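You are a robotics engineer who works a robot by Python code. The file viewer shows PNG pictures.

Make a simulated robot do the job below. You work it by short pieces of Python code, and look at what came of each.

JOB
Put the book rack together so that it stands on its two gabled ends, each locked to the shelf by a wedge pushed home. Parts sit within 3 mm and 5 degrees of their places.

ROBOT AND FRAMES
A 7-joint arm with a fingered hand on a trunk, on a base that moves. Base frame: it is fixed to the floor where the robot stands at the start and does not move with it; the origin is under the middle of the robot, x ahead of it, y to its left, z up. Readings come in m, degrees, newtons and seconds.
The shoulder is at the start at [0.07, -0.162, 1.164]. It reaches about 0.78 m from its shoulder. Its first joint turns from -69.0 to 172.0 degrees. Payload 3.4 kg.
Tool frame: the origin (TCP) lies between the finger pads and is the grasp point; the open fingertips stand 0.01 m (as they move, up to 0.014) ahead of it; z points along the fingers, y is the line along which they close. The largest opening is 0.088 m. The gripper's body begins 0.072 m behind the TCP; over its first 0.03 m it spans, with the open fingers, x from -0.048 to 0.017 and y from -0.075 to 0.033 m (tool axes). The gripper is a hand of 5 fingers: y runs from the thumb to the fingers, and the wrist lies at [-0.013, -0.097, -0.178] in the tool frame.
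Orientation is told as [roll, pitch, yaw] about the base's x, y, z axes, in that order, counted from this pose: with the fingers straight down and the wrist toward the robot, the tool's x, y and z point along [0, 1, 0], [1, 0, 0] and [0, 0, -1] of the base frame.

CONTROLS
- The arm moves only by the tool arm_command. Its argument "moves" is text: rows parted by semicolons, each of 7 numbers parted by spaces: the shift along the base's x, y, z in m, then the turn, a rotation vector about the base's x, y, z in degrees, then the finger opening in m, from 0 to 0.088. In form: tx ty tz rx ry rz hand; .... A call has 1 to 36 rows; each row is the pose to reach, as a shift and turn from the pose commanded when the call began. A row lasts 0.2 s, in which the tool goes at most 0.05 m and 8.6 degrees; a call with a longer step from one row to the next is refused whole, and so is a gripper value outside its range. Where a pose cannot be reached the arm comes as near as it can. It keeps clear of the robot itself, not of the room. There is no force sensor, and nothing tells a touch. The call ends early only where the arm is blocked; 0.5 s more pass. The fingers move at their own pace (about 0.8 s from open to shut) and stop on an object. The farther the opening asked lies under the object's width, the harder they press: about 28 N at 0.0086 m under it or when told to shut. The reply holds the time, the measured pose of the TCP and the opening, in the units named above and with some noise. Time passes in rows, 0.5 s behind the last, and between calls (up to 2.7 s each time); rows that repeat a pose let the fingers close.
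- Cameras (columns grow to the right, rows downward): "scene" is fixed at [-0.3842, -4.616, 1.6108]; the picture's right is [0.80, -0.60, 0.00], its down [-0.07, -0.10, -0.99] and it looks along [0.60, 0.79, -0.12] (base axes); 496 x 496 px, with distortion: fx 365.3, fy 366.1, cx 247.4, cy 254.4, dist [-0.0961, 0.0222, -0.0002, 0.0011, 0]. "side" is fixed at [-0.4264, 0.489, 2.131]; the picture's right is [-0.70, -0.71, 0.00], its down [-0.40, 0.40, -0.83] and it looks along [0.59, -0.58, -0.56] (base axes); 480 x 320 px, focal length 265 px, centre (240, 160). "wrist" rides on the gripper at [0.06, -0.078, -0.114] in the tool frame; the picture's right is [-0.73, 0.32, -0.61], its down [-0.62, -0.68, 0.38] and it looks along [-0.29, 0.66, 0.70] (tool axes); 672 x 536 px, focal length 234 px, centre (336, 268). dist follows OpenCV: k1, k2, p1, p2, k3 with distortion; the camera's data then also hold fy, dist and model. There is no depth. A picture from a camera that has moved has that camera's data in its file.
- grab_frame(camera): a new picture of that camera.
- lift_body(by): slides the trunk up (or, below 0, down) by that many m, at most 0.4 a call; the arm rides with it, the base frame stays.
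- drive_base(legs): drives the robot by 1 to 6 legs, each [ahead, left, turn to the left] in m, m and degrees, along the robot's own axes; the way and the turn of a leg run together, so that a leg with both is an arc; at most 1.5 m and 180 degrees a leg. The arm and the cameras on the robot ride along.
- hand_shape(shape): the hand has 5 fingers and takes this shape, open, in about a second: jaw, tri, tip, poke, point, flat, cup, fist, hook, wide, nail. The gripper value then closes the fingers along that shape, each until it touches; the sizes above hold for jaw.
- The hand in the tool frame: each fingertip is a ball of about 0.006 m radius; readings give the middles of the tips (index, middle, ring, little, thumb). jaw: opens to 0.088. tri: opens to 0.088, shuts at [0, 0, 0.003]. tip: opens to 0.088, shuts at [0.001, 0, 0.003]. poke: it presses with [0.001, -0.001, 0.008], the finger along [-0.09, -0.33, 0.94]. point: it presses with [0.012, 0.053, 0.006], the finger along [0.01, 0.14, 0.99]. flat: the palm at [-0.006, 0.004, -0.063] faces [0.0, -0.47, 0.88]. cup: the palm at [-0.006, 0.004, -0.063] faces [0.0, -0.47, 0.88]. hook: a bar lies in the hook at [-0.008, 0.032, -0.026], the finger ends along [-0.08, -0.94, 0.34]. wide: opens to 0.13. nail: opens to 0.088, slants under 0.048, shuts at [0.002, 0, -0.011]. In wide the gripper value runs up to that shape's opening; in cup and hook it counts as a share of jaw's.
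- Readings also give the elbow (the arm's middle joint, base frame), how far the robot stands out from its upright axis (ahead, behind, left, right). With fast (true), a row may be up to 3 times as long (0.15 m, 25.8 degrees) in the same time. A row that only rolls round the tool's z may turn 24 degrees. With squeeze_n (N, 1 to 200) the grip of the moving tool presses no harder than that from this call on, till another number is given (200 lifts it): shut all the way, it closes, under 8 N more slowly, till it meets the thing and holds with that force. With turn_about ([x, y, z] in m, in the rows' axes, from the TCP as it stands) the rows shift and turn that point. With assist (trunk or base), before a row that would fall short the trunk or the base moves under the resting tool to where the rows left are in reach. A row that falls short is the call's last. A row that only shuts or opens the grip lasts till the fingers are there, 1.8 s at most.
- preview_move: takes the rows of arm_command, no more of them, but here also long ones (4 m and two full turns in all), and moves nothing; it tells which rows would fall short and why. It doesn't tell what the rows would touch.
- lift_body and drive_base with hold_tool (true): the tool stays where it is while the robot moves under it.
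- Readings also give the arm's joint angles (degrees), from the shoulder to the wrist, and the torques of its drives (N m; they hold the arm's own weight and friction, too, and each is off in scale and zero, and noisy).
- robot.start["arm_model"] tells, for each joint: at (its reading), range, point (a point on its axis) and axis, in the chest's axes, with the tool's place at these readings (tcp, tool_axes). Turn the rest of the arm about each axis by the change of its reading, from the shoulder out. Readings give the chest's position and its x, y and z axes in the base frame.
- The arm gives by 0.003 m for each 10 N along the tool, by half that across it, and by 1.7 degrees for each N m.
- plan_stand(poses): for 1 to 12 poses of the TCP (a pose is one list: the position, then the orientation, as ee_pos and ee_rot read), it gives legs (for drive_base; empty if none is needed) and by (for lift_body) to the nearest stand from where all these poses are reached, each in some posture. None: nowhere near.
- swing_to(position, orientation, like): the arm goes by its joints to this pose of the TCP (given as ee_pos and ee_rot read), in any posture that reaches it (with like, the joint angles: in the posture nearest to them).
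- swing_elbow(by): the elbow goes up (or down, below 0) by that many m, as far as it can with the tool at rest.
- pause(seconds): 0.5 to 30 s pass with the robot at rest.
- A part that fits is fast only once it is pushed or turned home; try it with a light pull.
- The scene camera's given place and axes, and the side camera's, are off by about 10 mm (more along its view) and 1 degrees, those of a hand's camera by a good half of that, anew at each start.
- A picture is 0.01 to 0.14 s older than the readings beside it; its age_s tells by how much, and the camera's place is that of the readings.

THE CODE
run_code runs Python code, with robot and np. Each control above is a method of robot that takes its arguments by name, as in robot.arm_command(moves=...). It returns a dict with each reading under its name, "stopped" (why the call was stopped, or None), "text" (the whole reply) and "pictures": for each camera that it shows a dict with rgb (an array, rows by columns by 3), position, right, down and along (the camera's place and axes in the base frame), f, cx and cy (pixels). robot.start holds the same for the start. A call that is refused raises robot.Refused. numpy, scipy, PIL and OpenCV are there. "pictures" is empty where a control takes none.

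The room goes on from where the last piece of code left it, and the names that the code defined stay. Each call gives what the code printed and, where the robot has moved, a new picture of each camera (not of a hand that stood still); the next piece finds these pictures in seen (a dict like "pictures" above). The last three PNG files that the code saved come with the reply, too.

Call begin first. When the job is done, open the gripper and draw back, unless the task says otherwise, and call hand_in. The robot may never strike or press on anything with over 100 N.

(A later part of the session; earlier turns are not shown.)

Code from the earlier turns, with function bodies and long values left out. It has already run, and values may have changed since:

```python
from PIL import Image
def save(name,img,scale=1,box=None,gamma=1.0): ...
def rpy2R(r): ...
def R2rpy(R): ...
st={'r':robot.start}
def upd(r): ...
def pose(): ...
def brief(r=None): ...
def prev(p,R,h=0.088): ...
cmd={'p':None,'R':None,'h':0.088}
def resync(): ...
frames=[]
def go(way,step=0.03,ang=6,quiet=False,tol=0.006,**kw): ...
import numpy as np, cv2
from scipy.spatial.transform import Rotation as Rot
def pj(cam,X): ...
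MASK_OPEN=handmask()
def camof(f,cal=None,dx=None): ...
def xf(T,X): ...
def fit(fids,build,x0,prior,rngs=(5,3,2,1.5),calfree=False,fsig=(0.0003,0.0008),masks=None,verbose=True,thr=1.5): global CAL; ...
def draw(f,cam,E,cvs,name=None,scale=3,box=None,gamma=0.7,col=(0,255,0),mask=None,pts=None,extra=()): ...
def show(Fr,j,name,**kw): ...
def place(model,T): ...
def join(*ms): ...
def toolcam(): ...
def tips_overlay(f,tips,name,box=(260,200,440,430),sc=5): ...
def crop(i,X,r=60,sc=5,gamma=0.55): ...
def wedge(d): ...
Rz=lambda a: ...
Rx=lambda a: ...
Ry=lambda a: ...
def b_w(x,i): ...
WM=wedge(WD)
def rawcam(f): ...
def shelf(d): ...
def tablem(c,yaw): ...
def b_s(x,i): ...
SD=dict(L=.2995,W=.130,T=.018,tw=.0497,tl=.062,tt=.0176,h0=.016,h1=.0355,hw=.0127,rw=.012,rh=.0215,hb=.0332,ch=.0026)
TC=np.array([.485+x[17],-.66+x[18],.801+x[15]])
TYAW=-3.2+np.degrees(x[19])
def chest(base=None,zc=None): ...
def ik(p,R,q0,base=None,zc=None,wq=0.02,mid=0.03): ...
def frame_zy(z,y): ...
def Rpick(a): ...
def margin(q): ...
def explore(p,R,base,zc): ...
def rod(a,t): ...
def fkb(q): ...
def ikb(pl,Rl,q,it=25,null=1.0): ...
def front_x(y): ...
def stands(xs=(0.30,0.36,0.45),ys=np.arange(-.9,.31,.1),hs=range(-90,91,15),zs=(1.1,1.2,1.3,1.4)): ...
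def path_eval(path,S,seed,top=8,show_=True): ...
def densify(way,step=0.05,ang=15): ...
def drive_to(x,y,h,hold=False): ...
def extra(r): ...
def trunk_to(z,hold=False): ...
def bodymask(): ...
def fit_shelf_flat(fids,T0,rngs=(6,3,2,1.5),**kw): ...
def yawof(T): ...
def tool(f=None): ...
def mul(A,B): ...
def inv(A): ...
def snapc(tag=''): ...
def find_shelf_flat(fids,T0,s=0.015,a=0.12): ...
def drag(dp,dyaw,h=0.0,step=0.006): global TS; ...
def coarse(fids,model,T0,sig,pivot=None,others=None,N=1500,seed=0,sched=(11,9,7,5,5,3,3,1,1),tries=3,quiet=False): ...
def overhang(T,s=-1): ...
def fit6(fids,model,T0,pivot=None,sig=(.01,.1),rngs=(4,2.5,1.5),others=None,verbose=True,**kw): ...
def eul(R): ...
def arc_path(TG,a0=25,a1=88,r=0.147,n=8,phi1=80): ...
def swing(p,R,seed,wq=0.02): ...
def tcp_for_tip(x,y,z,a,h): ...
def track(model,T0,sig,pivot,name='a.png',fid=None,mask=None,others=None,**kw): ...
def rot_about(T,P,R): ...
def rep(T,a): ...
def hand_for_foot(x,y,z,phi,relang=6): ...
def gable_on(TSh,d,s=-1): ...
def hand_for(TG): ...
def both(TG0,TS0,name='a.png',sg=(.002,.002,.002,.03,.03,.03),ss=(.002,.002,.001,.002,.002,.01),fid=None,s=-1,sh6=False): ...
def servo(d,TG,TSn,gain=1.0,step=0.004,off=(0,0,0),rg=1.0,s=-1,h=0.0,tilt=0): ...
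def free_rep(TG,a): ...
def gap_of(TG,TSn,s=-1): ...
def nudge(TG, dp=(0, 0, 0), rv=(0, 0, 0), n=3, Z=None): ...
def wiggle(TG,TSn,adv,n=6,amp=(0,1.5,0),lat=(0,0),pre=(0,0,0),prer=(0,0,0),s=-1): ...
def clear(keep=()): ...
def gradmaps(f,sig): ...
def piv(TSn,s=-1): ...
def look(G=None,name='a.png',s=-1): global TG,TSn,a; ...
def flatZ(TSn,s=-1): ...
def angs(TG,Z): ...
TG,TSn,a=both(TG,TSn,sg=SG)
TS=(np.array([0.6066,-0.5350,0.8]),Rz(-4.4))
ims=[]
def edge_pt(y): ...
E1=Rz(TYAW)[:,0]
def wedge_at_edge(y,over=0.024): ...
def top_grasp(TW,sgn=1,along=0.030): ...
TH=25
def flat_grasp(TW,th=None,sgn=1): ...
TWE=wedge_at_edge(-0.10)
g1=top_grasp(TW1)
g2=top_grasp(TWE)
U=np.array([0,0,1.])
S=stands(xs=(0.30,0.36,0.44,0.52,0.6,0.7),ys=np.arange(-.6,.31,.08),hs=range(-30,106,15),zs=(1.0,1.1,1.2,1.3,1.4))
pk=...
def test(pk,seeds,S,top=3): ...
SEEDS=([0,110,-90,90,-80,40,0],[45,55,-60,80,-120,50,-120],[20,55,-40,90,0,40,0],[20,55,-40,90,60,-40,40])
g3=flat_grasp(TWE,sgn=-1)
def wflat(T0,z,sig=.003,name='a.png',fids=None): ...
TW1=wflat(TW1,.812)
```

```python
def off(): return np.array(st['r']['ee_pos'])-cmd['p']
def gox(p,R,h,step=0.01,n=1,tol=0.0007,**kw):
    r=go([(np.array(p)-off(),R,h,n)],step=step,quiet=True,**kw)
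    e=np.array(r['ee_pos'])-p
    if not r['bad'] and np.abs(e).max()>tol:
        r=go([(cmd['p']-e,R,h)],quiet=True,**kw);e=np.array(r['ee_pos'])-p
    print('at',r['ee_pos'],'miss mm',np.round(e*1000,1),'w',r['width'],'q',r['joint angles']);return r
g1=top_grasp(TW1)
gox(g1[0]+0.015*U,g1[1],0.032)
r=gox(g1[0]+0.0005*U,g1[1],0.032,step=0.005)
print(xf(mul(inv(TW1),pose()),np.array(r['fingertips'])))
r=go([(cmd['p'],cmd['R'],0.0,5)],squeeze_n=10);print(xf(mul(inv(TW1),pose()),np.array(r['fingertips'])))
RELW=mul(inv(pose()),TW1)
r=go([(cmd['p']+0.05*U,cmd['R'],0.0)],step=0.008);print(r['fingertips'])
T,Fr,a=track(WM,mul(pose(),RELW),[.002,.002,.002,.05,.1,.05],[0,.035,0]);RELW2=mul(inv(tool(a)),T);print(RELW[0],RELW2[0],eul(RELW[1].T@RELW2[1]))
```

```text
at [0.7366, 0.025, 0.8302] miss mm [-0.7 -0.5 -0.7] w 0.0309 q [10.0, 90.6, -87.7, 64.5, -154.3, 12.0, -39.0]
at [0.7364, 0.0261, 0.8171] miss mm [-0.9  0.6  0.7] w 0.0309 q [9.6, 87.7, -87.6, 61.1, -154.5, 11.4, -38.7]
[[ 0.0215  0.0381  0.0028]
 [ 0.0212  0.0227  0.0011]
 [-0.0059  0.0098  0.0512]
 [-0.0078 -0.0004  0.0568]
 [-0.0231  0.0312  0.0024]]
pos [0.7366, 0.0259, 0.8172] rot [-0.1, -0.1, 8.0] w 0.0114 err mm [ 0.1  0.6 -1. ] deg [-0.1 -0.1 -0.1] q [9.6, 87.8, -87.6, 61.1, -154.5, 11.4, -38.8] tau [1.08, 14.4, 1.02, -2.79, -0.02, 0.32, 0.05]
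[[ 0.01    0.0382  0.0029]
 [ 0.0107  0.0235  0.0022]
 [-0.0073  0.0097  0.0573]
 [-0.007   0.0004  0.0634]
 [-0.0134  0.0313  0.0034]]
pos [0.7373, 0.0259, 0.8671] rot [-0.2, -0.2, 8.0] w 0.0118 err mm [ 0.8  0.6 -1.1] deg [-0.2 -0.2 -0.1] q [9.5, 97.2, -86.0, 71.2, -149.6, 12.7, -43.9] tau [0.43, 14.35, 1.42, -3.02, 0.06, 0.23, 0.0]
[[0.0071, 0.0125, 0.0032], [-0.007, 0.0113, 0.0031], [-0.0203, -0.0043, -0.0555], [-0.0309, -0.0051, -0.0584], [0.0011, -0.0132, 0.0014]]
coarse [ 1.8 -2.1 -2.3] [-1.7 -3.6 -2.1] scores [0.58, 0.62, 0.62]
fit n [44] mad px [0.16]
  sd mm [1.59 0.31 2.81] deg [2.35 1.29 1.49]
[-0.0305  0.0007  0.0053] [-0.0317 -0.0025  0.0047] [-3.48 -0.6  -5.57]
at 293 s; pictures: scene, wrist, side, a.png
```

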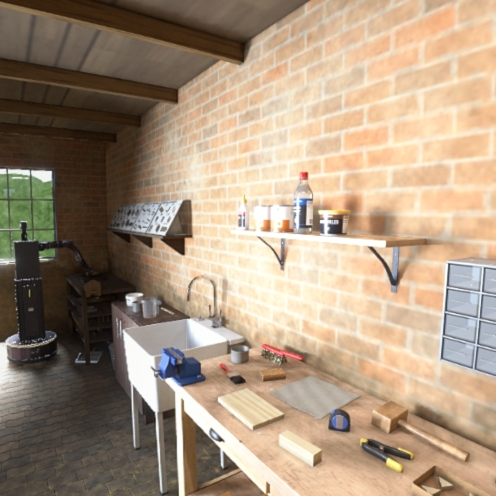

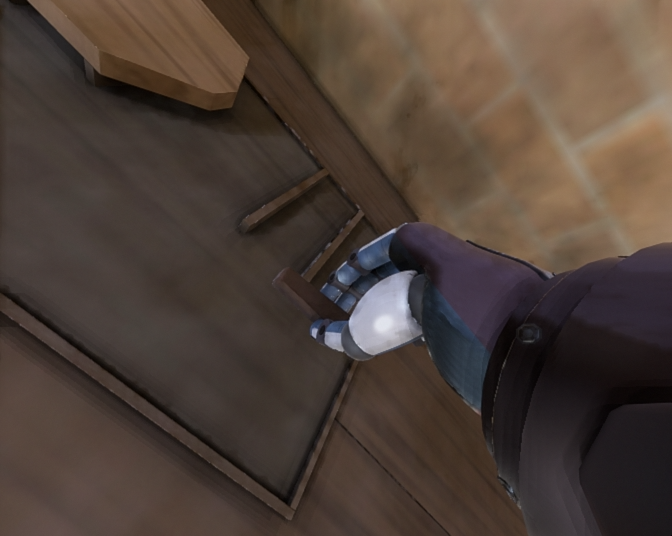

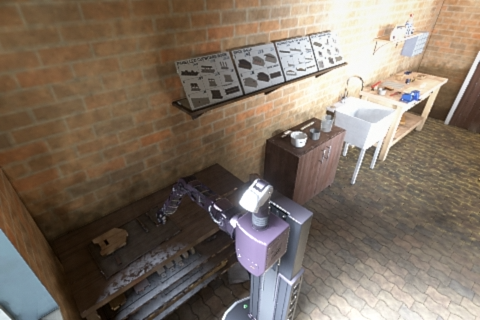

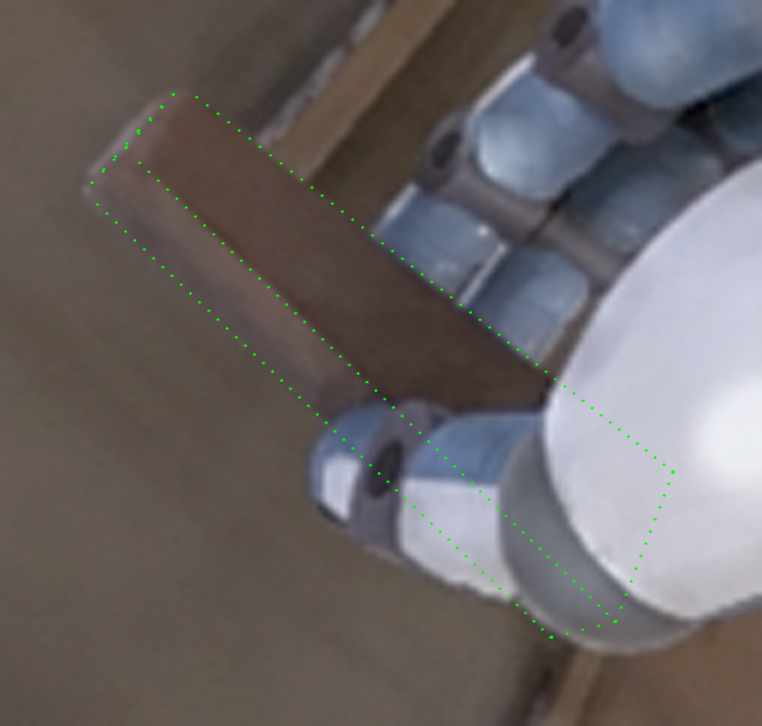

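```python
RELW=(np.array([-0.031,-0.0008,0.0050]),RELW[1]@Rz(-4))
Hp=mul(TWE,inv(RELW))
r=go([(Hp[0]+0.06*U,Hp[1],0.0)],ang=5)
r=gox(Hp[0]+0.012*U,Hp[1],0.0)
T,Fr,a=track(WM,mul(pose(),RELW),[.002,.002,.001,.03,.05,.05],[0,.035,0],sig=[.003,.003,.001,.05,.05,.1]) if False else (None,None,snapc())
T=coarse([a],WM,mul(tool(a),RELW),[.002,.002,.001,.03,.05,.05],pivot=[0,.035,0]);T,Fr=fit6([a],WM,T,pivot=[0,.035,0],sig=[.003,.003,.001,.05,.05,.1])
print(T[0],eul(T[1]),'target',TWE[0],yawof(TWE))
m=join(place(WM,T),tablem(TC,TYAW));draw(frames[a],camof(frames[a]),m[0],m[1],'a.png',box=(200,200,440,440),scale=4);
```

```text
pos [0.5229, -0.0993, 0.8691] rot [-0.3, 0.1, -89.8] w 0.0118 err mm [ 0.7 -0.2 -1.8] deg [ 0.2  0.2 -0.4] q [10.1, 105.1, -87.1, 108.5, -92.1, 49.8, 4.2] tau [-0.2, 12.31, 0.38, 0.17, 0.02, 0.4, 0.07]
at [0.522, -0.0985, 0.8219] miss mm [-0.2  0.6 -1. ] w 0.0127 q [9.0, 96.4, -87.6, 100.9, -93.6, 48.4, 5.5]
coarse [-1.4 -0.5 -0.4] [-0.5 -5.8  0.5] scores [0.53, 0.5, 0.58]
fit n [43] mad px [0.17]
  sd mm [0.57 0.24 0.94] deg [2.15 1.35 1.48]
[ 0.491  -0.0968  0.8172] [ -1.57  -3.24 -93.1 ] target [ 0.4912 -0.0986  0.806 ] -93.23209767602918
at 300 s; pictures: scene, wrist, side, a.png
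```

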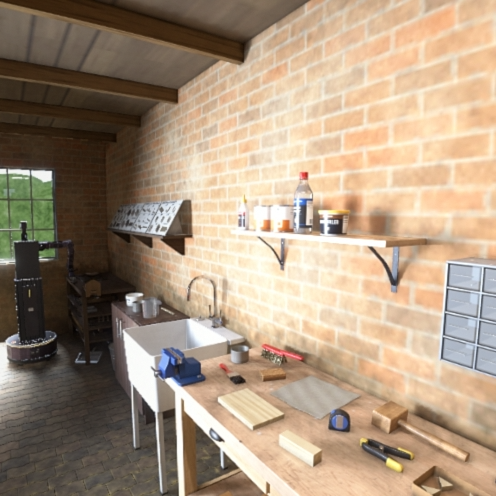

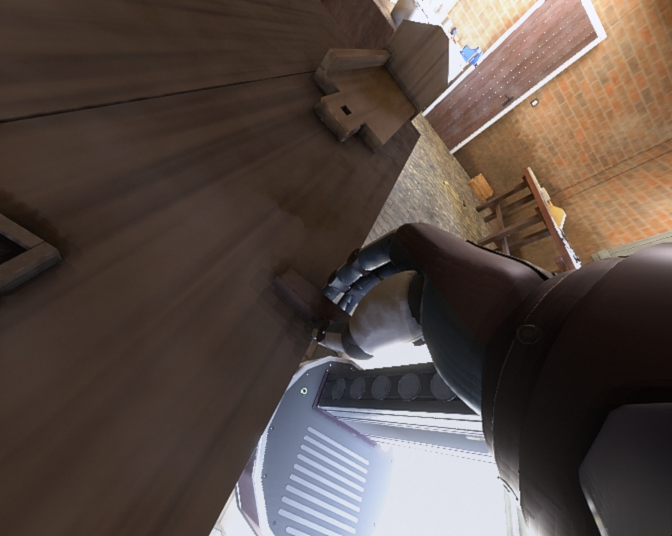

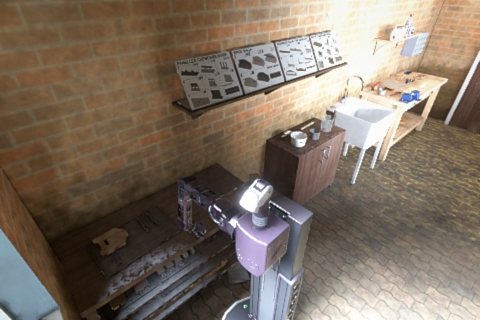

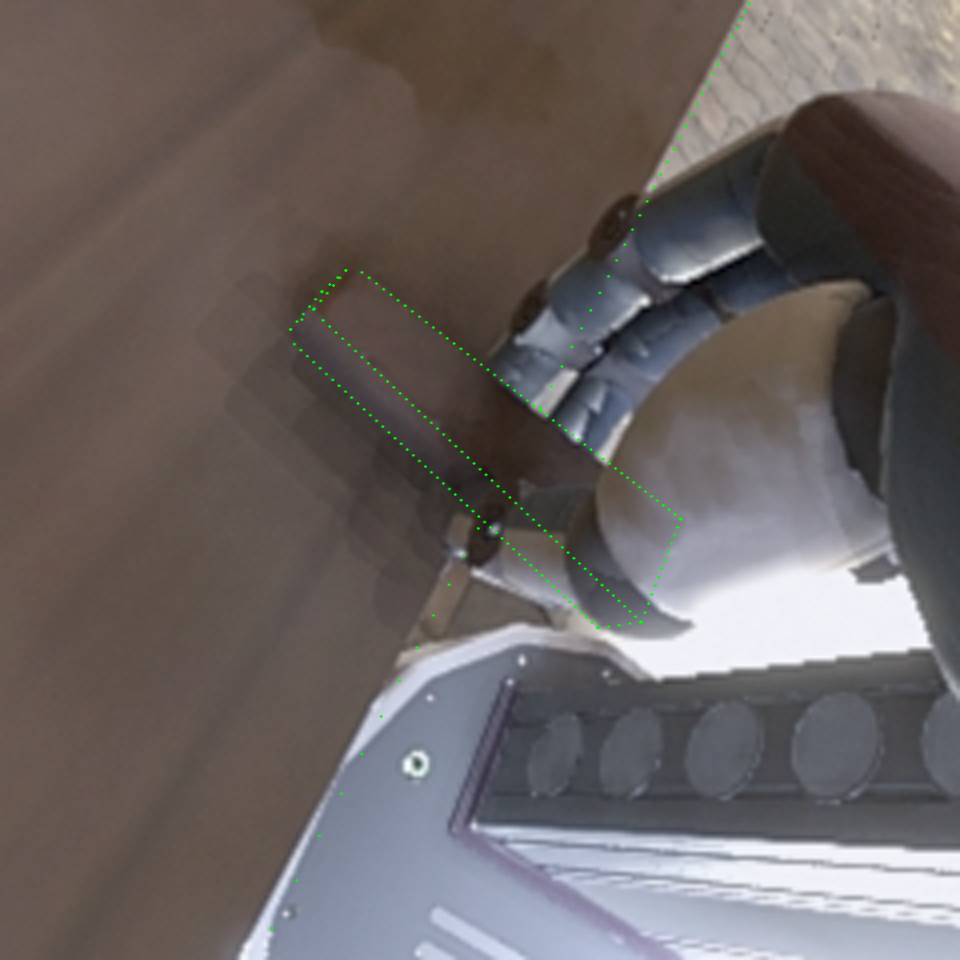

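```python
r=gox(Hp[0]+0.003*E1+0.0003*U,Hp[1],0.0,step=0.004)
r=go([(cmd['p'],cmd['R'],0.034,4)],squeeze_n=200)
r=go([(cmd['p']+0.04*U,cmd['R'],0.034)],step=0.008)
r=go([(cmd['p']+0.01*U+[0,-0.06,0],cmd['R'],0.034)]);a=snapc()
r=go([(cmd['p']+[0.05,0.02,0],Rz(30)@cmd['R'],0.034)]);b=snapc()
TW1=wflat((TWE[0]+.003*E1,TWE[1]),0.806,fids=[a,b])
def b_t(x,i): return tablem(TC+[x[0],0,0],TYAW+np.degrees(x[1]))
Ft=fit([a,b],b_t,np.zeros(2),[.005,.005],rngs=(5,3,2),fsig=(.0003,.0005));print(Ft['x'],Ft['sd'])
print('edge x at wedge',front_x(TW1[0][1])+Ft['x'][0]-Ft['x'][1]*(TW1[0][1]-TC[1]))
```

```text
at [0.5246, -0.0993, 0.8112] miss mm [-0.6 -0.  -0. ] w 0.0121 q [8.7, 94.5, -87.9, 98.4, -93.2, 47.8, 4.8]
pos [0.5247, -0.099, 0.811] rot [-0.3, 0.1, -89.8] w 0.0334 err mm [ 0.1  0.8 -2. ] deg [ 0.2  0.2 -0.4] q [8.7, 94.5, -87.9, 98.4, -93.2, 47.8, 4.8] tau [0.35, 12.04, 0.47, -0.24, 0.08, 0.44, 0.04]
pos [0.5259, -0.0977, 0.8519] rot [-0.3, 0.1, -89.7] w 0.0334 err mm [ 1.3  2.1 -1.1] deg [ 0.2  0.2 -0.3] q [8.9, 101.8, -86.7, 105.2, -92.2, 49.0, 4.2] tau [0.24, 12.4, 0.27, -0.55, 0.17, 0.35, -0.01]
pos [0.5257, -0.1598, 0.8626] rot [-0.4, 0.3, -89.8] w 0.0334 err mm [ 1.1  0.  -0.4] deg [ 0.4  0.3 -0.4] q [7.5, 105.8, -97.3, 108.4, -95.5, 37.4, 4.1] tau [-1.13, 12.34, -0.38, -0.25, 0.15, 0.5, 0.0]
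pos [0.5742, -0.1389, 0.8607] rot [-0.4, 0.2, -59.5] w 0.0334 err mm [-0.4  0.9 -2.3] deg [ 0.1  0.4 -0.1] q [5.5, 105.6, -95.6, 107.6, -124.0, 38.1, 2.6] tau [-0.25, 11.97, -0.49, -0.22, 0.0, 0.51, 0.08]
fit n [97, 98] mad px [0.14, 0.2]
  sd mm [0.39 0.43 0.39] deg [0.11 0.11 0.12]
wedge [ 0.4933 -0.0977  0.8056] -90.58711441542519
fit n [83, 51] mad px [0.11, 0.17]
[ 0.0004 -0.0021] [0.0005 0.0009]
edge x at wedge 0.5168856411785552
at 307 s; pictures: scene, wrist, side, a.png
```

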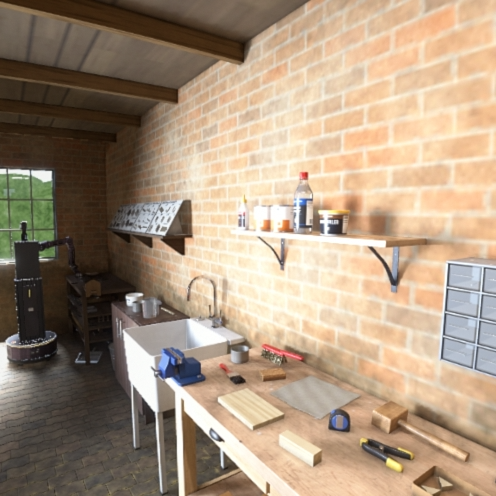

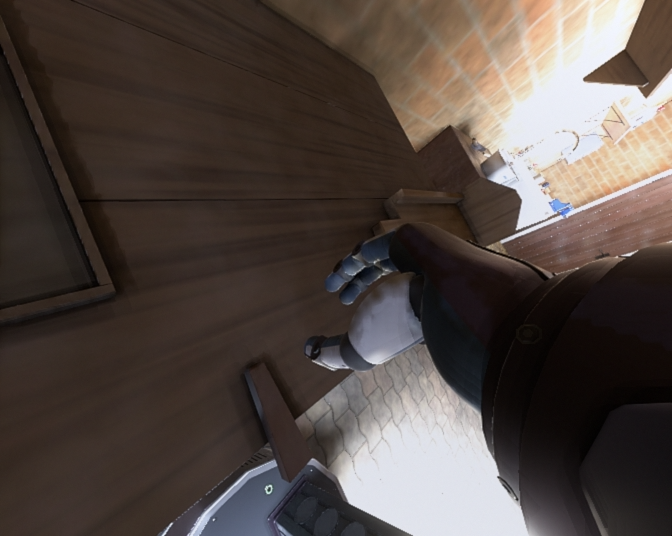

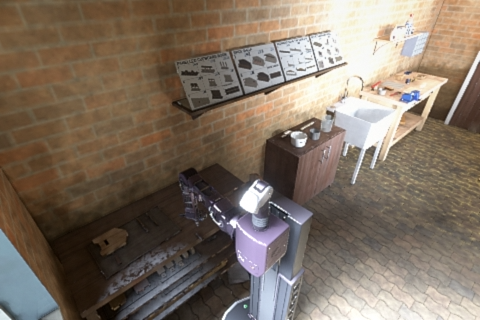

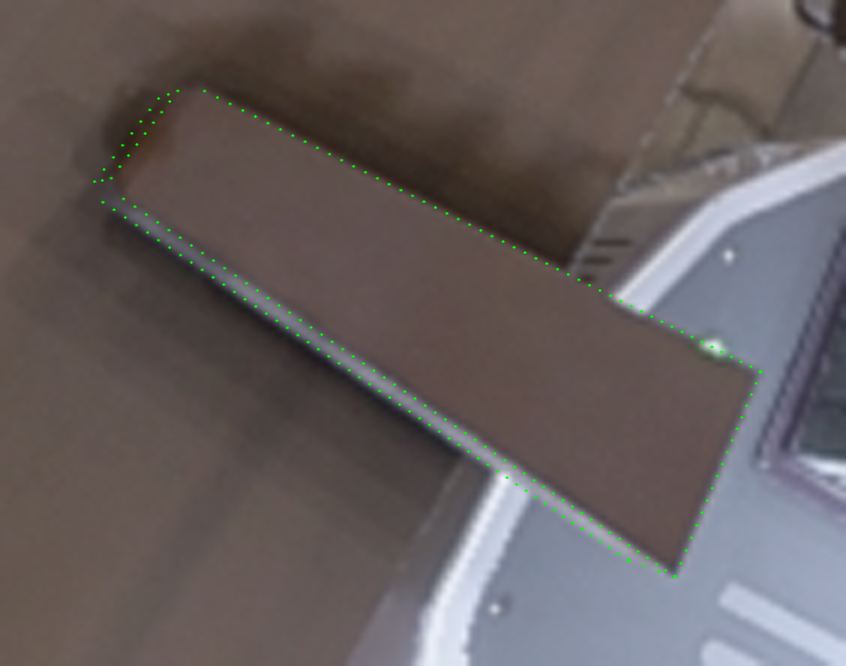

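```python
TW1=(np.r_[TW1[0][:2],0.806],Rz(yawof(TW1)))
g3=flat_grasp(TW1)
# wedge pose in a tenon: depth = how far the tip is below the tenon's top; +x face parallel to the gable, 'out' = gap from the gable
def wedge_in(TSh,depth,out=0.0,s=-1,lean=3.8):
    inward=np.array([0,-s*1.,0]);Rw=np.stack([inward,[0,0,-1.],np.cross(inward,[0,0,-1.])],1)@Rz(-lean)
    tipc=np.array([0,s*(SD['L']/2+.018+out),.0178-depth])   # tip corner on the gable side
    return mul(TSh,(tipc-Rw@np.array([.0055,.075,0]),Rw))
Tw=wedge_in(TS,0.0);print('corners in shelf',xf(mul(inv(TS),Tw),np.array([[.0055,.075,0],[.0105,0,0]])))
RELW=mul(inv(g3),TW1)
Hs=[mul(wedge_in(TS,d),inv(RELW)) for d in(-0.08,0,0.04)];print(Hs[1][0],R2rpy(Hs[1][1]))
S=stands(xs=(0.30,0.36,0.44,0.52,0.6),ys=np.arange(-1.0,-.3,.06),hs=range(-15,106,15),zs=(1.1,1.2,1.3,1.4))
print('insert');test(densify(Hs),SEEDS,S,3)
S=stands(xs=(0.5,0.56,0.62,0.68,0.74),ys=np.arange(-.4,.31,.06),hs=range(0,121,15),zs=(1.0,1.1,1.2,1.3))
print('regrasp');test(densify([(g3[0]-.06*g3[1][:,2]+.1*U,g3[1]),(g3[0]-.06*g3[1][:,2],g3[1]),g3,(g3[0]+.12*U,g3[1])]),SEEDS+([10,107,-105,107,37,-51,3],),S,3)
```

```text
corners in shelf [[-0.     -0.1677  0.0178]
 [-0.     -0.1677  0.093 ]]
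[ 0.5926 -0.7163  0.8843] [28.8  0.  -4.4]
insert
[ 0.13 -0.52  0.    1.4 ] margin 45 elbow z 1.19 [  54.   60. -102.   96.   -3.  -16.  121.] [ 28.  43. -75.  65. -14.  -1. 114.]
[ 0.2 -0.4  0.   1.4] margin 45 elbow z 1.20 [ 22.  75. -70.  93. -12.   3. 119.] [ 13.  52. -58.  60. -11.  17. 104.]
[ 0.13 -0.58  0.    1.4 ] margin 43 elbow z 1.18 [  53.   53. -101.  100.   -0.  -26.  119.] [ 30.  38. -79.  69. -13. -10. 115.]
[-0.12 -0.64 45.    1.2 ] margin 46 elbow z 1.14 [  27.   96.  -52.   84.  -93.   21. -123.] [  24.   81.  -58.   71.  -96.    9. -126.]
[ 0.05 -0.46 30.    1.3 ] margin 44 elbow z 1.23 [  45.  101.  -98.   97. -110.   -8. -117.] [  31.   81.  -99.   75.  -99.  -24. -125.]
[-0.12 -0.64 45.    1.1 ] margin 44 elbow z 1.11 [  37.  101.  -46.   87.  -88.   37. -128.] [  30.   94.  -57.   83.  -95.   19. -122.]
[  0.14  -0.4  -15.     1.3 ] margin 52 elbow z 1.13 [ 60.  60. -85.  92.  89. -25.  22.] [ 42.  47. -74.  69. 107. -21. -10.]
[ 0.05 -0.46  0.    1.3 ] margin 51 elbow z 1.13 [ 44.  62. -62.  89.  76. -30.  34.] [ 36.  49. -63.  66.  95. -19.   4.]
[ 0.05 -0.46 15.    1.3 ] margin 49 elbow z 1.12 [ -7.  75. -15.  95.  79. -24.  33.] [  3.  57. -25.  73.  92. -21.   3.]
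[-0.03 -0.58 30.    1.3 ] margin 53 elbow z 1.15 [  4.  78. -29.  91.  58. -22.  66.] [ 14.  62. -45.  69.  68. -10.  46.]
[ 0.05 -0.46 15.    1.3 ] margin 49 elbow z 1.14 [  5.  81. -34.  95.  82. -17.  37.] [  7.  61. -35.  73.  99. -16.   2.]
[-0.13 -0.82 60.    1.2 ] margin 48 elbow z 1.12 [ -2.  99. -28.  88.  57. -25. 102.] [  3.  77. -29.  75.  42. -24.  96.]
regrasp
[-0.2   0.26 60.    1.2 ] margin 36 elbow z 1.12 [-14. 104. -86.  92. -13. -42.  15.] [ -9. 103. -89.  76. -17. -28.  19.]
[-0.21  0.2  75.    1.2 ] margin 35 elbow z 1.11 [-18. 101. -99.  93. -13. -46.  36.] [ -20.   99. -101.   78.  -22.  -34.   49.]
[-0.21  0.2  60.    1.2 ] margin 34 elbow z 1.13 [-17. 107. -73.  99.  -1. -46.   2.] [ -6. 106. -80.  85.   1. -32.  -5.]
[-0.2   0.26  0.    1.  ] margin 15 elbow z 0.99 [ 102.   51. -108.   93. -136.   66.   82.] [ 104.   44. -110.   73. -127.   56.   71.]
[-0.21  0.2   0.    1.  ] margin 14 elbow z 1.00 [ 109.   41. -119.   94. -132.   67.   94.] [ 106.   37. -115.   75. -126.   59.   80.]
[-0.21  0.14  0.    1.  ] margin 14 elbow z 1.01 [ 113.   31. -125.   93. -128.   67.  102.] [ 108.   29. -118.   75. -124.   62.   86.]
[ -0.23  -0.16 105.     1.2 ] margin 38 elbow z 1.12 [  14.  105. -105.   92.   44.  -43.  -10.] [-11. 103. -97.  79.  47. -24.  -5.]
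[-0.2   0.26 45.    1.2 ] margin 37 elbow z 1.11 [  4. 102. -70.  96.   4. -44. -31.] [ 10.  99. -69.  81.  13. -32. -45.]
[ -0.11  -0.22 120.     1.2 ] margin 34 elbow z 1.15 [-15. 105. -92. 110.  41. -44.  19.] [ -18.  105. -100.  102.   33.  -31.   26.]
[ -0.17  -0.22 120.     1.2 ] margin 43 elbow z 1.12 [-15. 102. -98.  96.  45. -32.  14.] [ -21.   99. -104.   86.   37.  -18.   24.]
[ -0.22  -0.1  105.     1.2 ] margin 43 elbow z 1.12 [-11. 103. -99.  95.  27. -35.  17.] [ -20.  100. -102.   81.   18.  -21.   30.]
[ -0.18  -0.28 120.     1.2 ] margin 41 elbow z 1.12 [-13. 103. -89.  90.  63. -36.  -8.] [-17. 101. -97.  80.  70. -22. -13.]
[ -0.17  -0.22 120.     1.2 ] margin 43 elbow z 1.12 [ -11.  103. -101.   96.   45.  -33.   12.] [ -21.   99. -104.   86.   37.  -18.   24.]
[ -0.22  -0.1  105.     1.2 ] margin 43 elbow z 1.12 [  -9.  103. -101.   95.   28.  -35.   16.] [ -20.  100. -102.   81.   18.  -21.   30.]
[ -0.18  -0.28 120.     1.2 ] margin 41 elbow z 1.12 [ -6. 104. -94.  90.  63. -37.  -9.] [-16. 101. -98.  80.  70. -22. -13.]
at 307 s; pictures: none, as the robot has not moved
```

```python
go([(cmd['p']+0.16*U,cmd['R'],0.034)],quiet=True)
r=upd(robot.hand_shape(shape='tip'))
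drive_to(-0.22,-0.10,105)
swing(g3[0]-.06*g3[1][:,2]+.2*U,g3[1],[-11,103,-99,85,27,-25,17])
go([(g3[0]-.06*g3[1][:,2]+.1*U,g3[1],0.04)])
trunk_to(1.2,hold=True)
gox(g3[0]-.04*g3[1][:,2],g3[1],0.04,step=0.02)
TW1b=wflat(TW1,0.806,sig=0.002);print(TW1[0],yawof(TW1));print(st['r']['fingertips'])
```

```text
t 312.8 pos [0.4012, -0.2016, 1.0217] rot [-0.3, 0.0, -68.4] w 0.0875 stopped stopped in leg 2: the robot was blocked; the commanded pose is now the measured one 
  q [1.0, 135.6, -91.0, 123.6, -104.9, 32.9, -19.6] tau [-0.86, 11.31, -0.36, -1.44, -0.11, 0.45, 0.09] elbow [0.2677, -0.0976, 1.4516] base [-0.1352, -0.1022, 81.3]
NOTE ['stopped in leg 2: the robot was blocked; the commanded pose is now the measured one']
ik [-24. 118. -48. 127.  39. -70.  -4.] [0.] elbow [ 0.3231 -0.0347  1.3577]
code71:5: UserWarning: Gimbal lock detected. Setting third angle to zero since it is not possible to uniquely determine all angles.
  swing(g3[0]-.06*g3[1][:,2]+.2*U,g3[1],[-11,103,-99,85,27,-25,17])
t 316.5 pos [0.447, -0.0687, 1.0065] rot [-20.0, 89.7, 134.5] w 0.0875 stopped None 
  q [-26.0, 118.9, -46.8, 128.2, 39.4, -70.1, -3.0] tau [2.87, 9.18, 0.93, 0.15, 0.08, -0.63, -0.03] elbow [0.3196, -0.0272, 1.3601] base [-0.1349, -0.1019, 81.3]
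pos [0.4479, -0.067, 0.9046] rot [172.9, 89.7, -32.6] w 0.0401 err mm [ 1.   0.7 -1.4] deg [-0.2 -0.3  0.1] q [-44.0, 93.3, -22.3, 113.4, 30.0, -82.2, -13.4] tau [2.32, 8.59, 1.35, 0.89, -0.15, -0.49, 0.04]
t 319.3 pos [0.4465, -0.0658, 0.9053] rot [-166.1, 89.9, -11.8] w 0.0401 stopped None 
  q [-42.0, 110.9, -33.2, 121.4, 36.8, -73.3, -1.0] tau [3.11, 7.9, 1.0, -0.01, 0.07, -0.65, -0.03] elbow [0.3376, -0.0246, 1.2593] base [-0.1349, -0.102, 81.3]
at [0.4648, -0.0759, 0.8067] miss mm [-0.1  0.5  0.7] w 0.0401 q [-36.2, 76.9, -22.4, 100.7, 19.7, -81.8, -26.6]
fit n [27] mad px [0.14]
  sd mm [0.26 1.08 0.48] deg [0.11 0.11 0.54]
wedge [ 0.4937 -0.0989  0.8059] -90.53486515030338
[ 0.4933 -0.0977  0.806 ] -90.5871144154252
[[0.0, 0.0261, 0.003], [-0.0079, -0.0027, -0.0397], [-0.0218, -0.0055, -0.0458], [-0.0313, -0.0069, -0.0523], [-0.0006, -0.0265, 0.0022]]
at 321 s; pictures: scene, wrist, side, a.png
```

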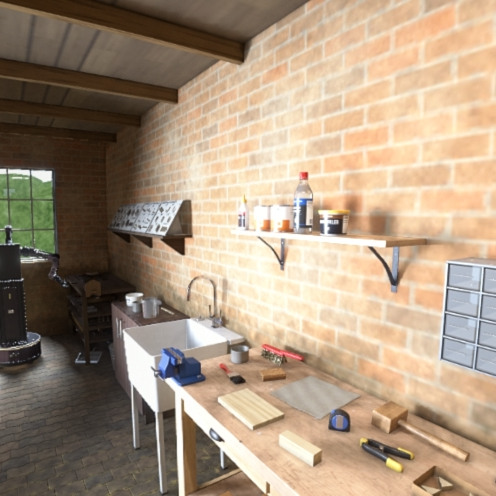

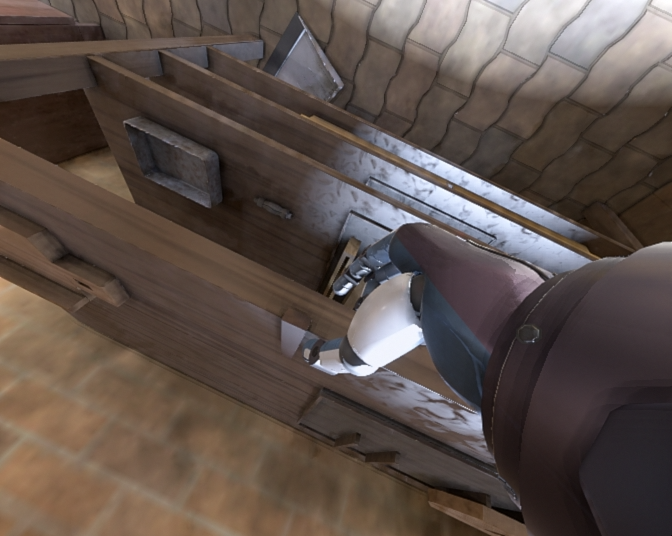

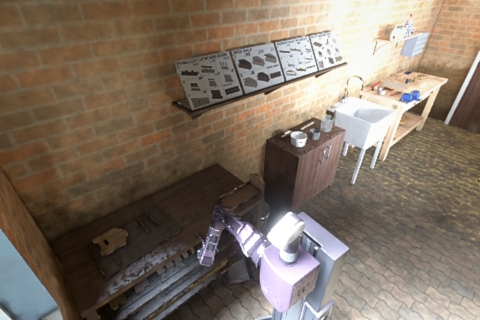

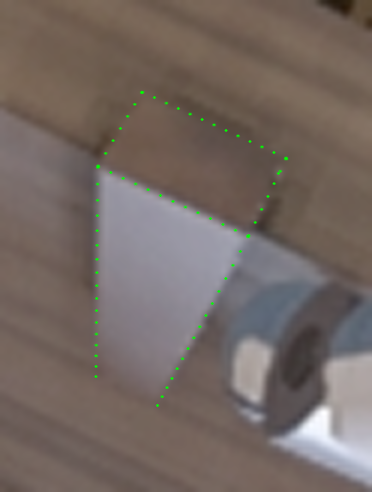

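```python
def drive_to(x,y,h,hold=False):
    b=st['r']['robot x, y, heading'];d=Rz(b[2]).T@np.array([x-b[0],y-b[1],0]);dh=h-b[2]
    legs=[]
    if np.linalg.norm(d)>0.003: legs.append([float(d[0]),float(d[1]),0])
    if abs(dh)>0.5: legs.append([0,0,float(dh)])
    if legs:
        r=upd(robot.drive_base(legs=legs,**({'hold_tool':True} if hold else {})));resync();brief();extra(r)
        if r['stopped']: raise RuntimeError('drive stopped')
        return r
TW1=(np.array([0.4935,-0.0985,0.806]),TW1[1]);g3=flat_grasp(TW1)
prev(g3[0],g3[1],0.04)
gox(g3[0]-.015*g3[1][:,2],g3[1],0.034,step=0.008)
r=gox(g3[0]+0.0005*U,g3[1],0.034,step=0.005,tol=0.0005)
a=snapc();print(r['ee_rot'],np.degrees(Rot.from_matrix(pose()[1]@g3[1].T).as_rotvec()))
print(xf(mul(inv(TW1),pose()),np.array(r['fingertips']))[[0,4]]*1000)
m=place(WM,TW1);draw(frames[a],camof(frames[a]),m[0],m[1],'a.png',box=(260,260,400,400),scale=7);
```

```text
every row is in reach
fingertips at the last pose, as now bent (base frame): [[0.503, -0.096, 0.78], [0.468, -0.07, 0.809], [0.468, -0.056, 0.812], [0.467, -0.045, 0.813], [0.502, -0.096, 0.833]]
at [0.4885, -0.0875, 0.8073] miss mm [0.8 0.4 1.3] w 0.0328 q [-38.9, 79.3, -22.2, 96.7, 21.1, -75.8, -25.9]
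at [0.5017, -0.0941, 0.8065] miss mm [0.5 0.3 0. ] w 0.0328 q [-40.1, 80.4, -22.2, 94.2, 21.9, -72.4, -25.9]
[-178.0, 90.0, -23.5] [-0.     -0.      0.0871]
[[ -3.5214  10.464  -22.5   ]
 [ -3.4178   9.9748  23.3   ]]
at 325 s; pictures: scene, wrist, side, a.png
```

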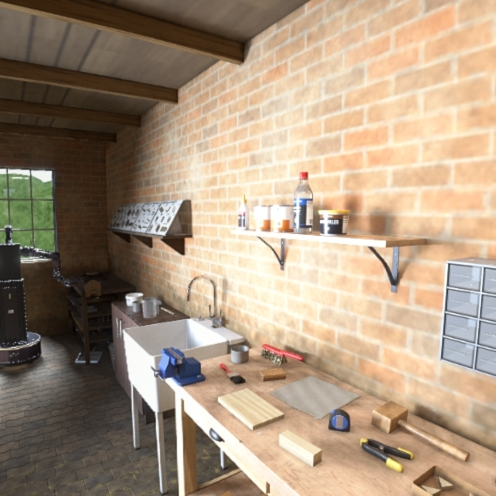

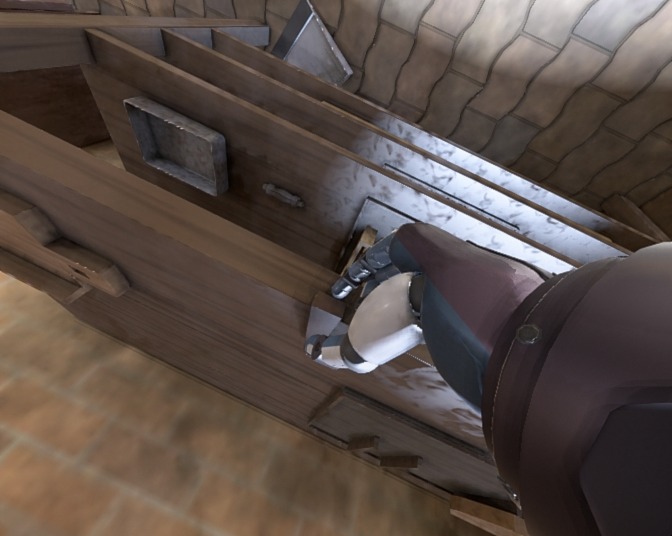

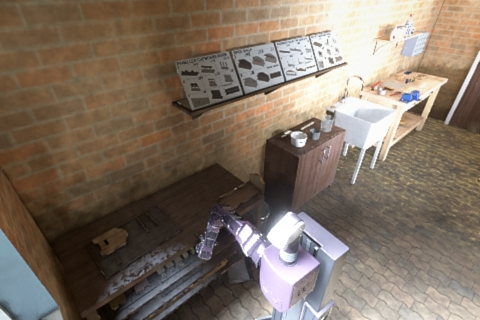

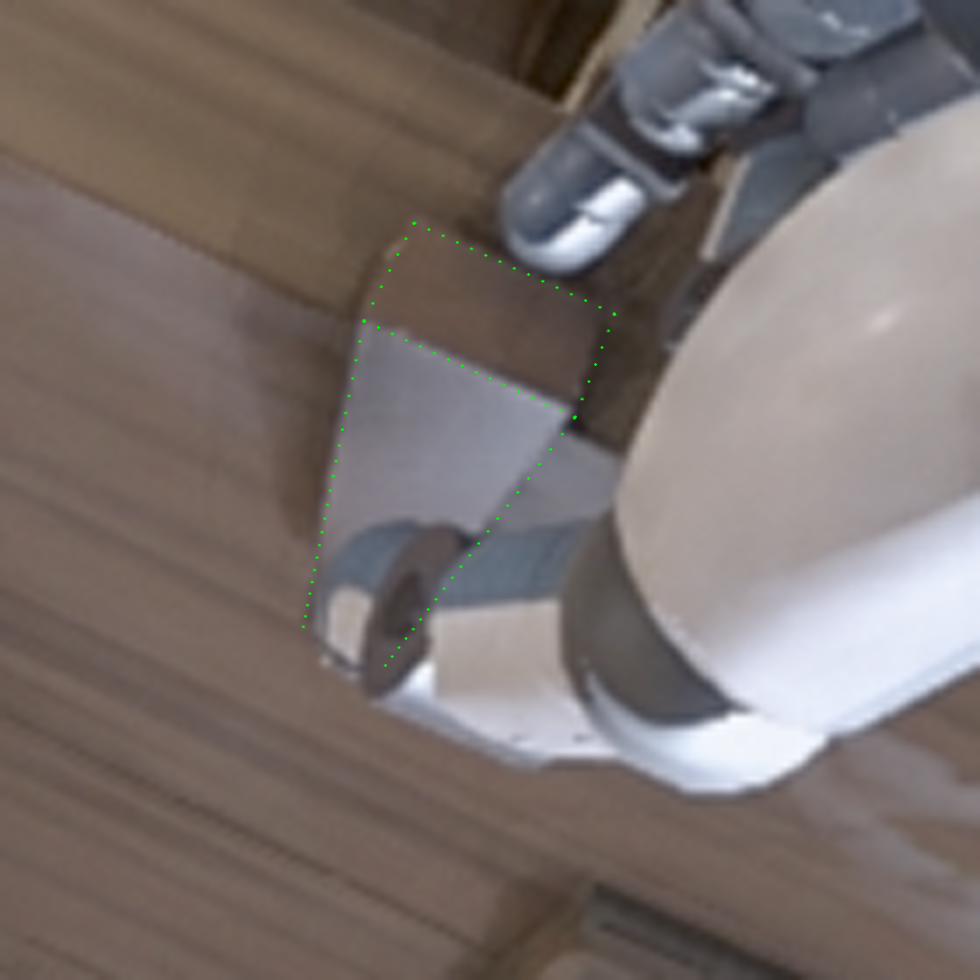

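```python
r=go([(cmd['p']+0.0016*TW1[1][:,0],cmd['R'],0.034),(cmd['p']+0.0016*TW1[1][:,0],cmd['R'],0.017,3)])
print(xf(mul(inv(TW1),pose()),np.array(r['fingertips']))[[0,4]]*1000)
r=go([(cmd['p'],cmd['R'],0.0,6)],squeeze_n=12)
print(xf(mul(inv(TW1),pose()),np.array(r['fingertips']))[[0,4]]*1000);a=snapc()
RELW=mul(inv(tool(a)),TW1)
r=go([(cmd['p']+0.03*U+0.01*E1,cmd['R'],0.0)],step=0.006);b=snapc();print(r['fingertips'])
def wcrop(i,T,box=(275,270,385,380),sc=6):
    m=place(WM,T);return draw(frames[i],camof(frames[i]),m[0],m[1],None,box=box,scale=sc,gamma=0.55)
Image.fromarray(np.hstack([wcrop(a,TW1),wcrop(b,mul(tool(b),RELW))])).save('a.png')
```

```text
pos [0.5011, -0.0953, 0.8066] rot [-170.5, 89.9, -16.1] w 0.0165 err mm [-0.2  0.4 -0.3] deg [-0.  -0.1 -0. ] q [-40.3, 80.4, -22.2, 94.2, 21.9, -72.3, -25.7] tau [0.91, 9.22, 2.15, -0.08, -0.21, -0.53, 0.0]
[[ -1.8573   9.9116 -14.1954]
 [ -2.5777   9.5304  14.9037]]
pos [0.5011, -0.0953, 0.8066] rot [-170.7, 89.9, -16.2] w 0.0092 err mm [-0.2  0.4 -0.3] deg [-0.  -0.1  0.1] q [-40.3, 80.4, -22.2, 94.2, 21.9, -72.3, -25.7] tau [0.89, 9.37, 2.21, -0.14, -0.18, -0.52, 0.0]
[[-1.6599 10.5811 -8.2942]
 [-2.4821  9.2729 10.8033]]
pos [0.5109, -0.0971, 0.8354] rot [175.6, 89.9, -29.8] w 0.0092 err mm [-0.4 -0.8 -1.5] deg [-0.  -0.1  0.2] q [-47.3, 92.3, -24.3, 98.0, 28.3, -66.8, -16.5] tau [1.55, 8.7, 1.31, -0.62, -0.04, -0.54, 0.05]
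[[0.0002, 0.0089, 0.0034], [-0.0065, -0.0017, -0.0505], [-0.0211, -0.0049, -0.0546], [-0.0307, -0.0037, -0.0593], [0.0014, -0.0095, 0.0018]]
at 330 s; pictures: scene, wrist, side, a.png
```

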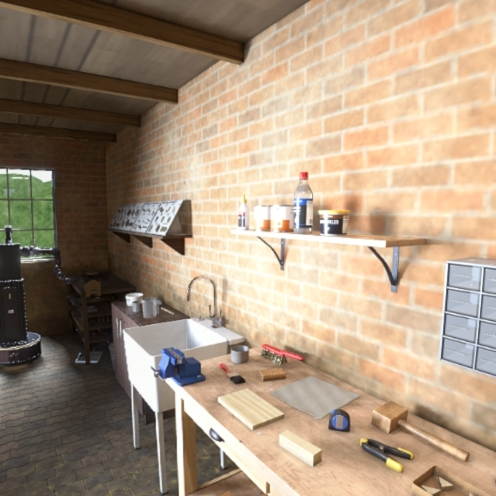

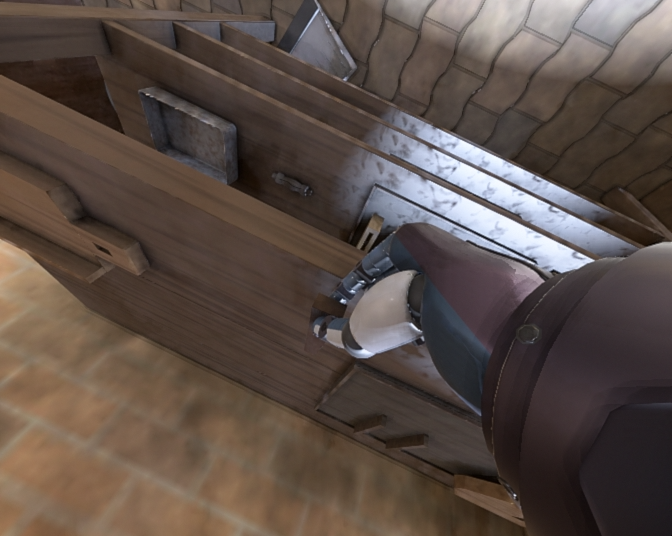

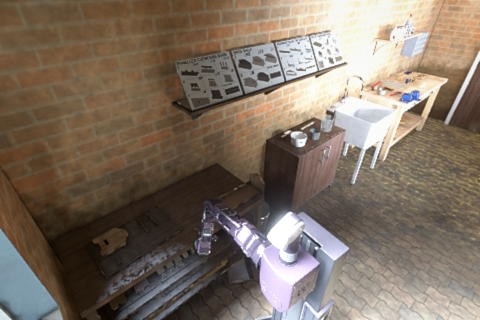

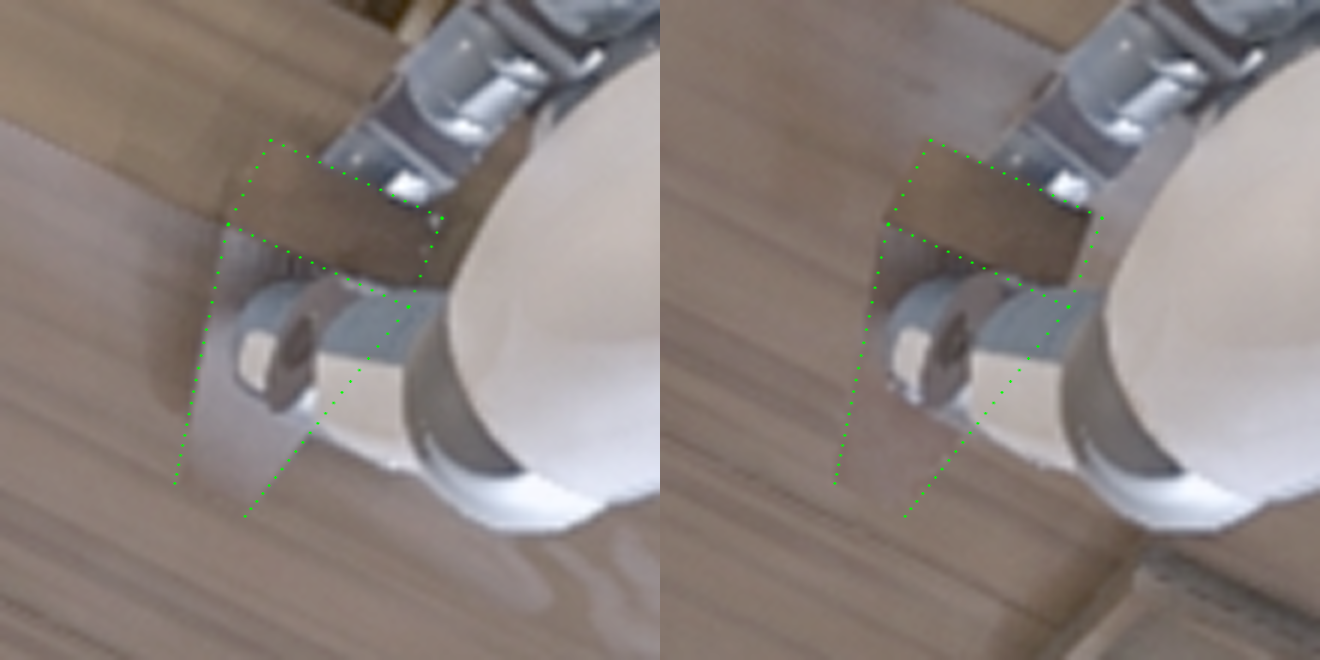

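```python
for X in ([-0.48,-0.1,0.05],[-0.45,-0.1,1.0]):
    for f in frames:
        uv,z=pj(camof(f),np.array(X))
        if z>0.1 and 0<uv[0]<672 and 0<uv[1]<536 and not MASK_OPEN[int(uv[1]),int(uv[0])]: print(X,f['i'],np.round(uv),f.get('base'))
r=go([(cmd['p']+0.15*U+0.03*E1,cmd['R'],0.0)],step=0.02)
```

```text
Traceback (most recent call last):
  File "code74", line 4, in <module>
    uv,z=pj(camof(f),np.array(X))
            ~~~~~^^^
  File "code12", line 83, in camof
    o,C=rawcam(f)
        ~~~~~~^^^
  File "code18", line 9, in rawcam
    R=rpy2R(f['rot']);o2=f['ee']+R@OC
            ~^^^^^^^
KeyError: 'rot'
at 330 s; pictures: none, as the robot has not moved
```

```python
hits=[]
for X in ([-0.48,-0.1,0.05],[-0.45,-0.1,1.0]):
    for f in frames[1:]:
        uv,z=pj(camof(f),np.array(X))
        if z>0.1 and 0<uv[0]<672 and 0<uv[1]<536 and not MASK_OPEN[int(uv[1]),int(uv[0])]: print(X,f['i'],np.round(uv),f.get('base'));hits.append(f['i'])
r=go([(cmd['p']+0.15*U+0.03*E1,cmd['R'],0.0)],step=0.02)
if hits: save('a.png',frames[hits[0]]['rgb'],1.5);save('b.png',frames[hits[-1]]['rgb'],1.5)
```

```text
Traceback (most recent call last):
  File "code75", line 5, in <module>
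    uv,z=pj(camof(f),np.array(X))
            ~~~~~^^^
  File "code12", line 83, in camof
    o,C=rawcam(f)
        ~~~~~~^^^
  File "code18", line 9, in rawcam
    R=rpy2R(f['rot']);o2=f['ee']+R@OC
            ~^^^^^^^
KeyError: 'rot'
at 330 s; pictures: none, as the robot has not moved
```

```python
hits=[]
for X in ([-0.48,-0.1,0.05],[-0.45,-0.1,1.0]):
    for f in frames:
        if 'rot' not in f: continue
        uv,z=pj(camof(f),np.array(X))
        if z>0.1 and 0<uv[0]<672 and 0<uv[1]<536 and not MASK_OPEN[int(uv[1]),int(uv[0])]: print(X,f['i'],np.round(uv),f.get('base'));hits.append(f['i'])
r=go([(cmd['p']+0.15*U+0.03*E1,cmd['R'],0.0)],step=0.02)
if hits: save('a.png',frames[hits[0]]['rgb'],1.5);save('b.png',frames[hits[-1]]['rgb'],1.5)
```

```text
[-0.48, -0.1, 0.05] 53 [394. 518.] [0.2147, -0.1554, 89.9]
[-0.48, -0.1, 0.05] 84 [397. 498.] [0.0284, -0.126, 90.0]
[-0.48, -0.1, 0.05] 85 [386. 514.] [0.0284, -0.126, 90.0]
pos [0.5413, -0.1001, 0.9878] rot [-137.3, 89.9, 17.2] w 0.0088 err mm [ 0.1 -2.2  0.9] deg [ 0.  -0.1  0.1] q [-33.6, 128.2, -57.7, 111.8, 37.0, -41.8, -0.3] tau [3.27, 9.65, -0.66, -1.67, 0.13, -0.6, -0.03]
at 332 s; pictures: scene, wrist, side, a.png, b.png
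```

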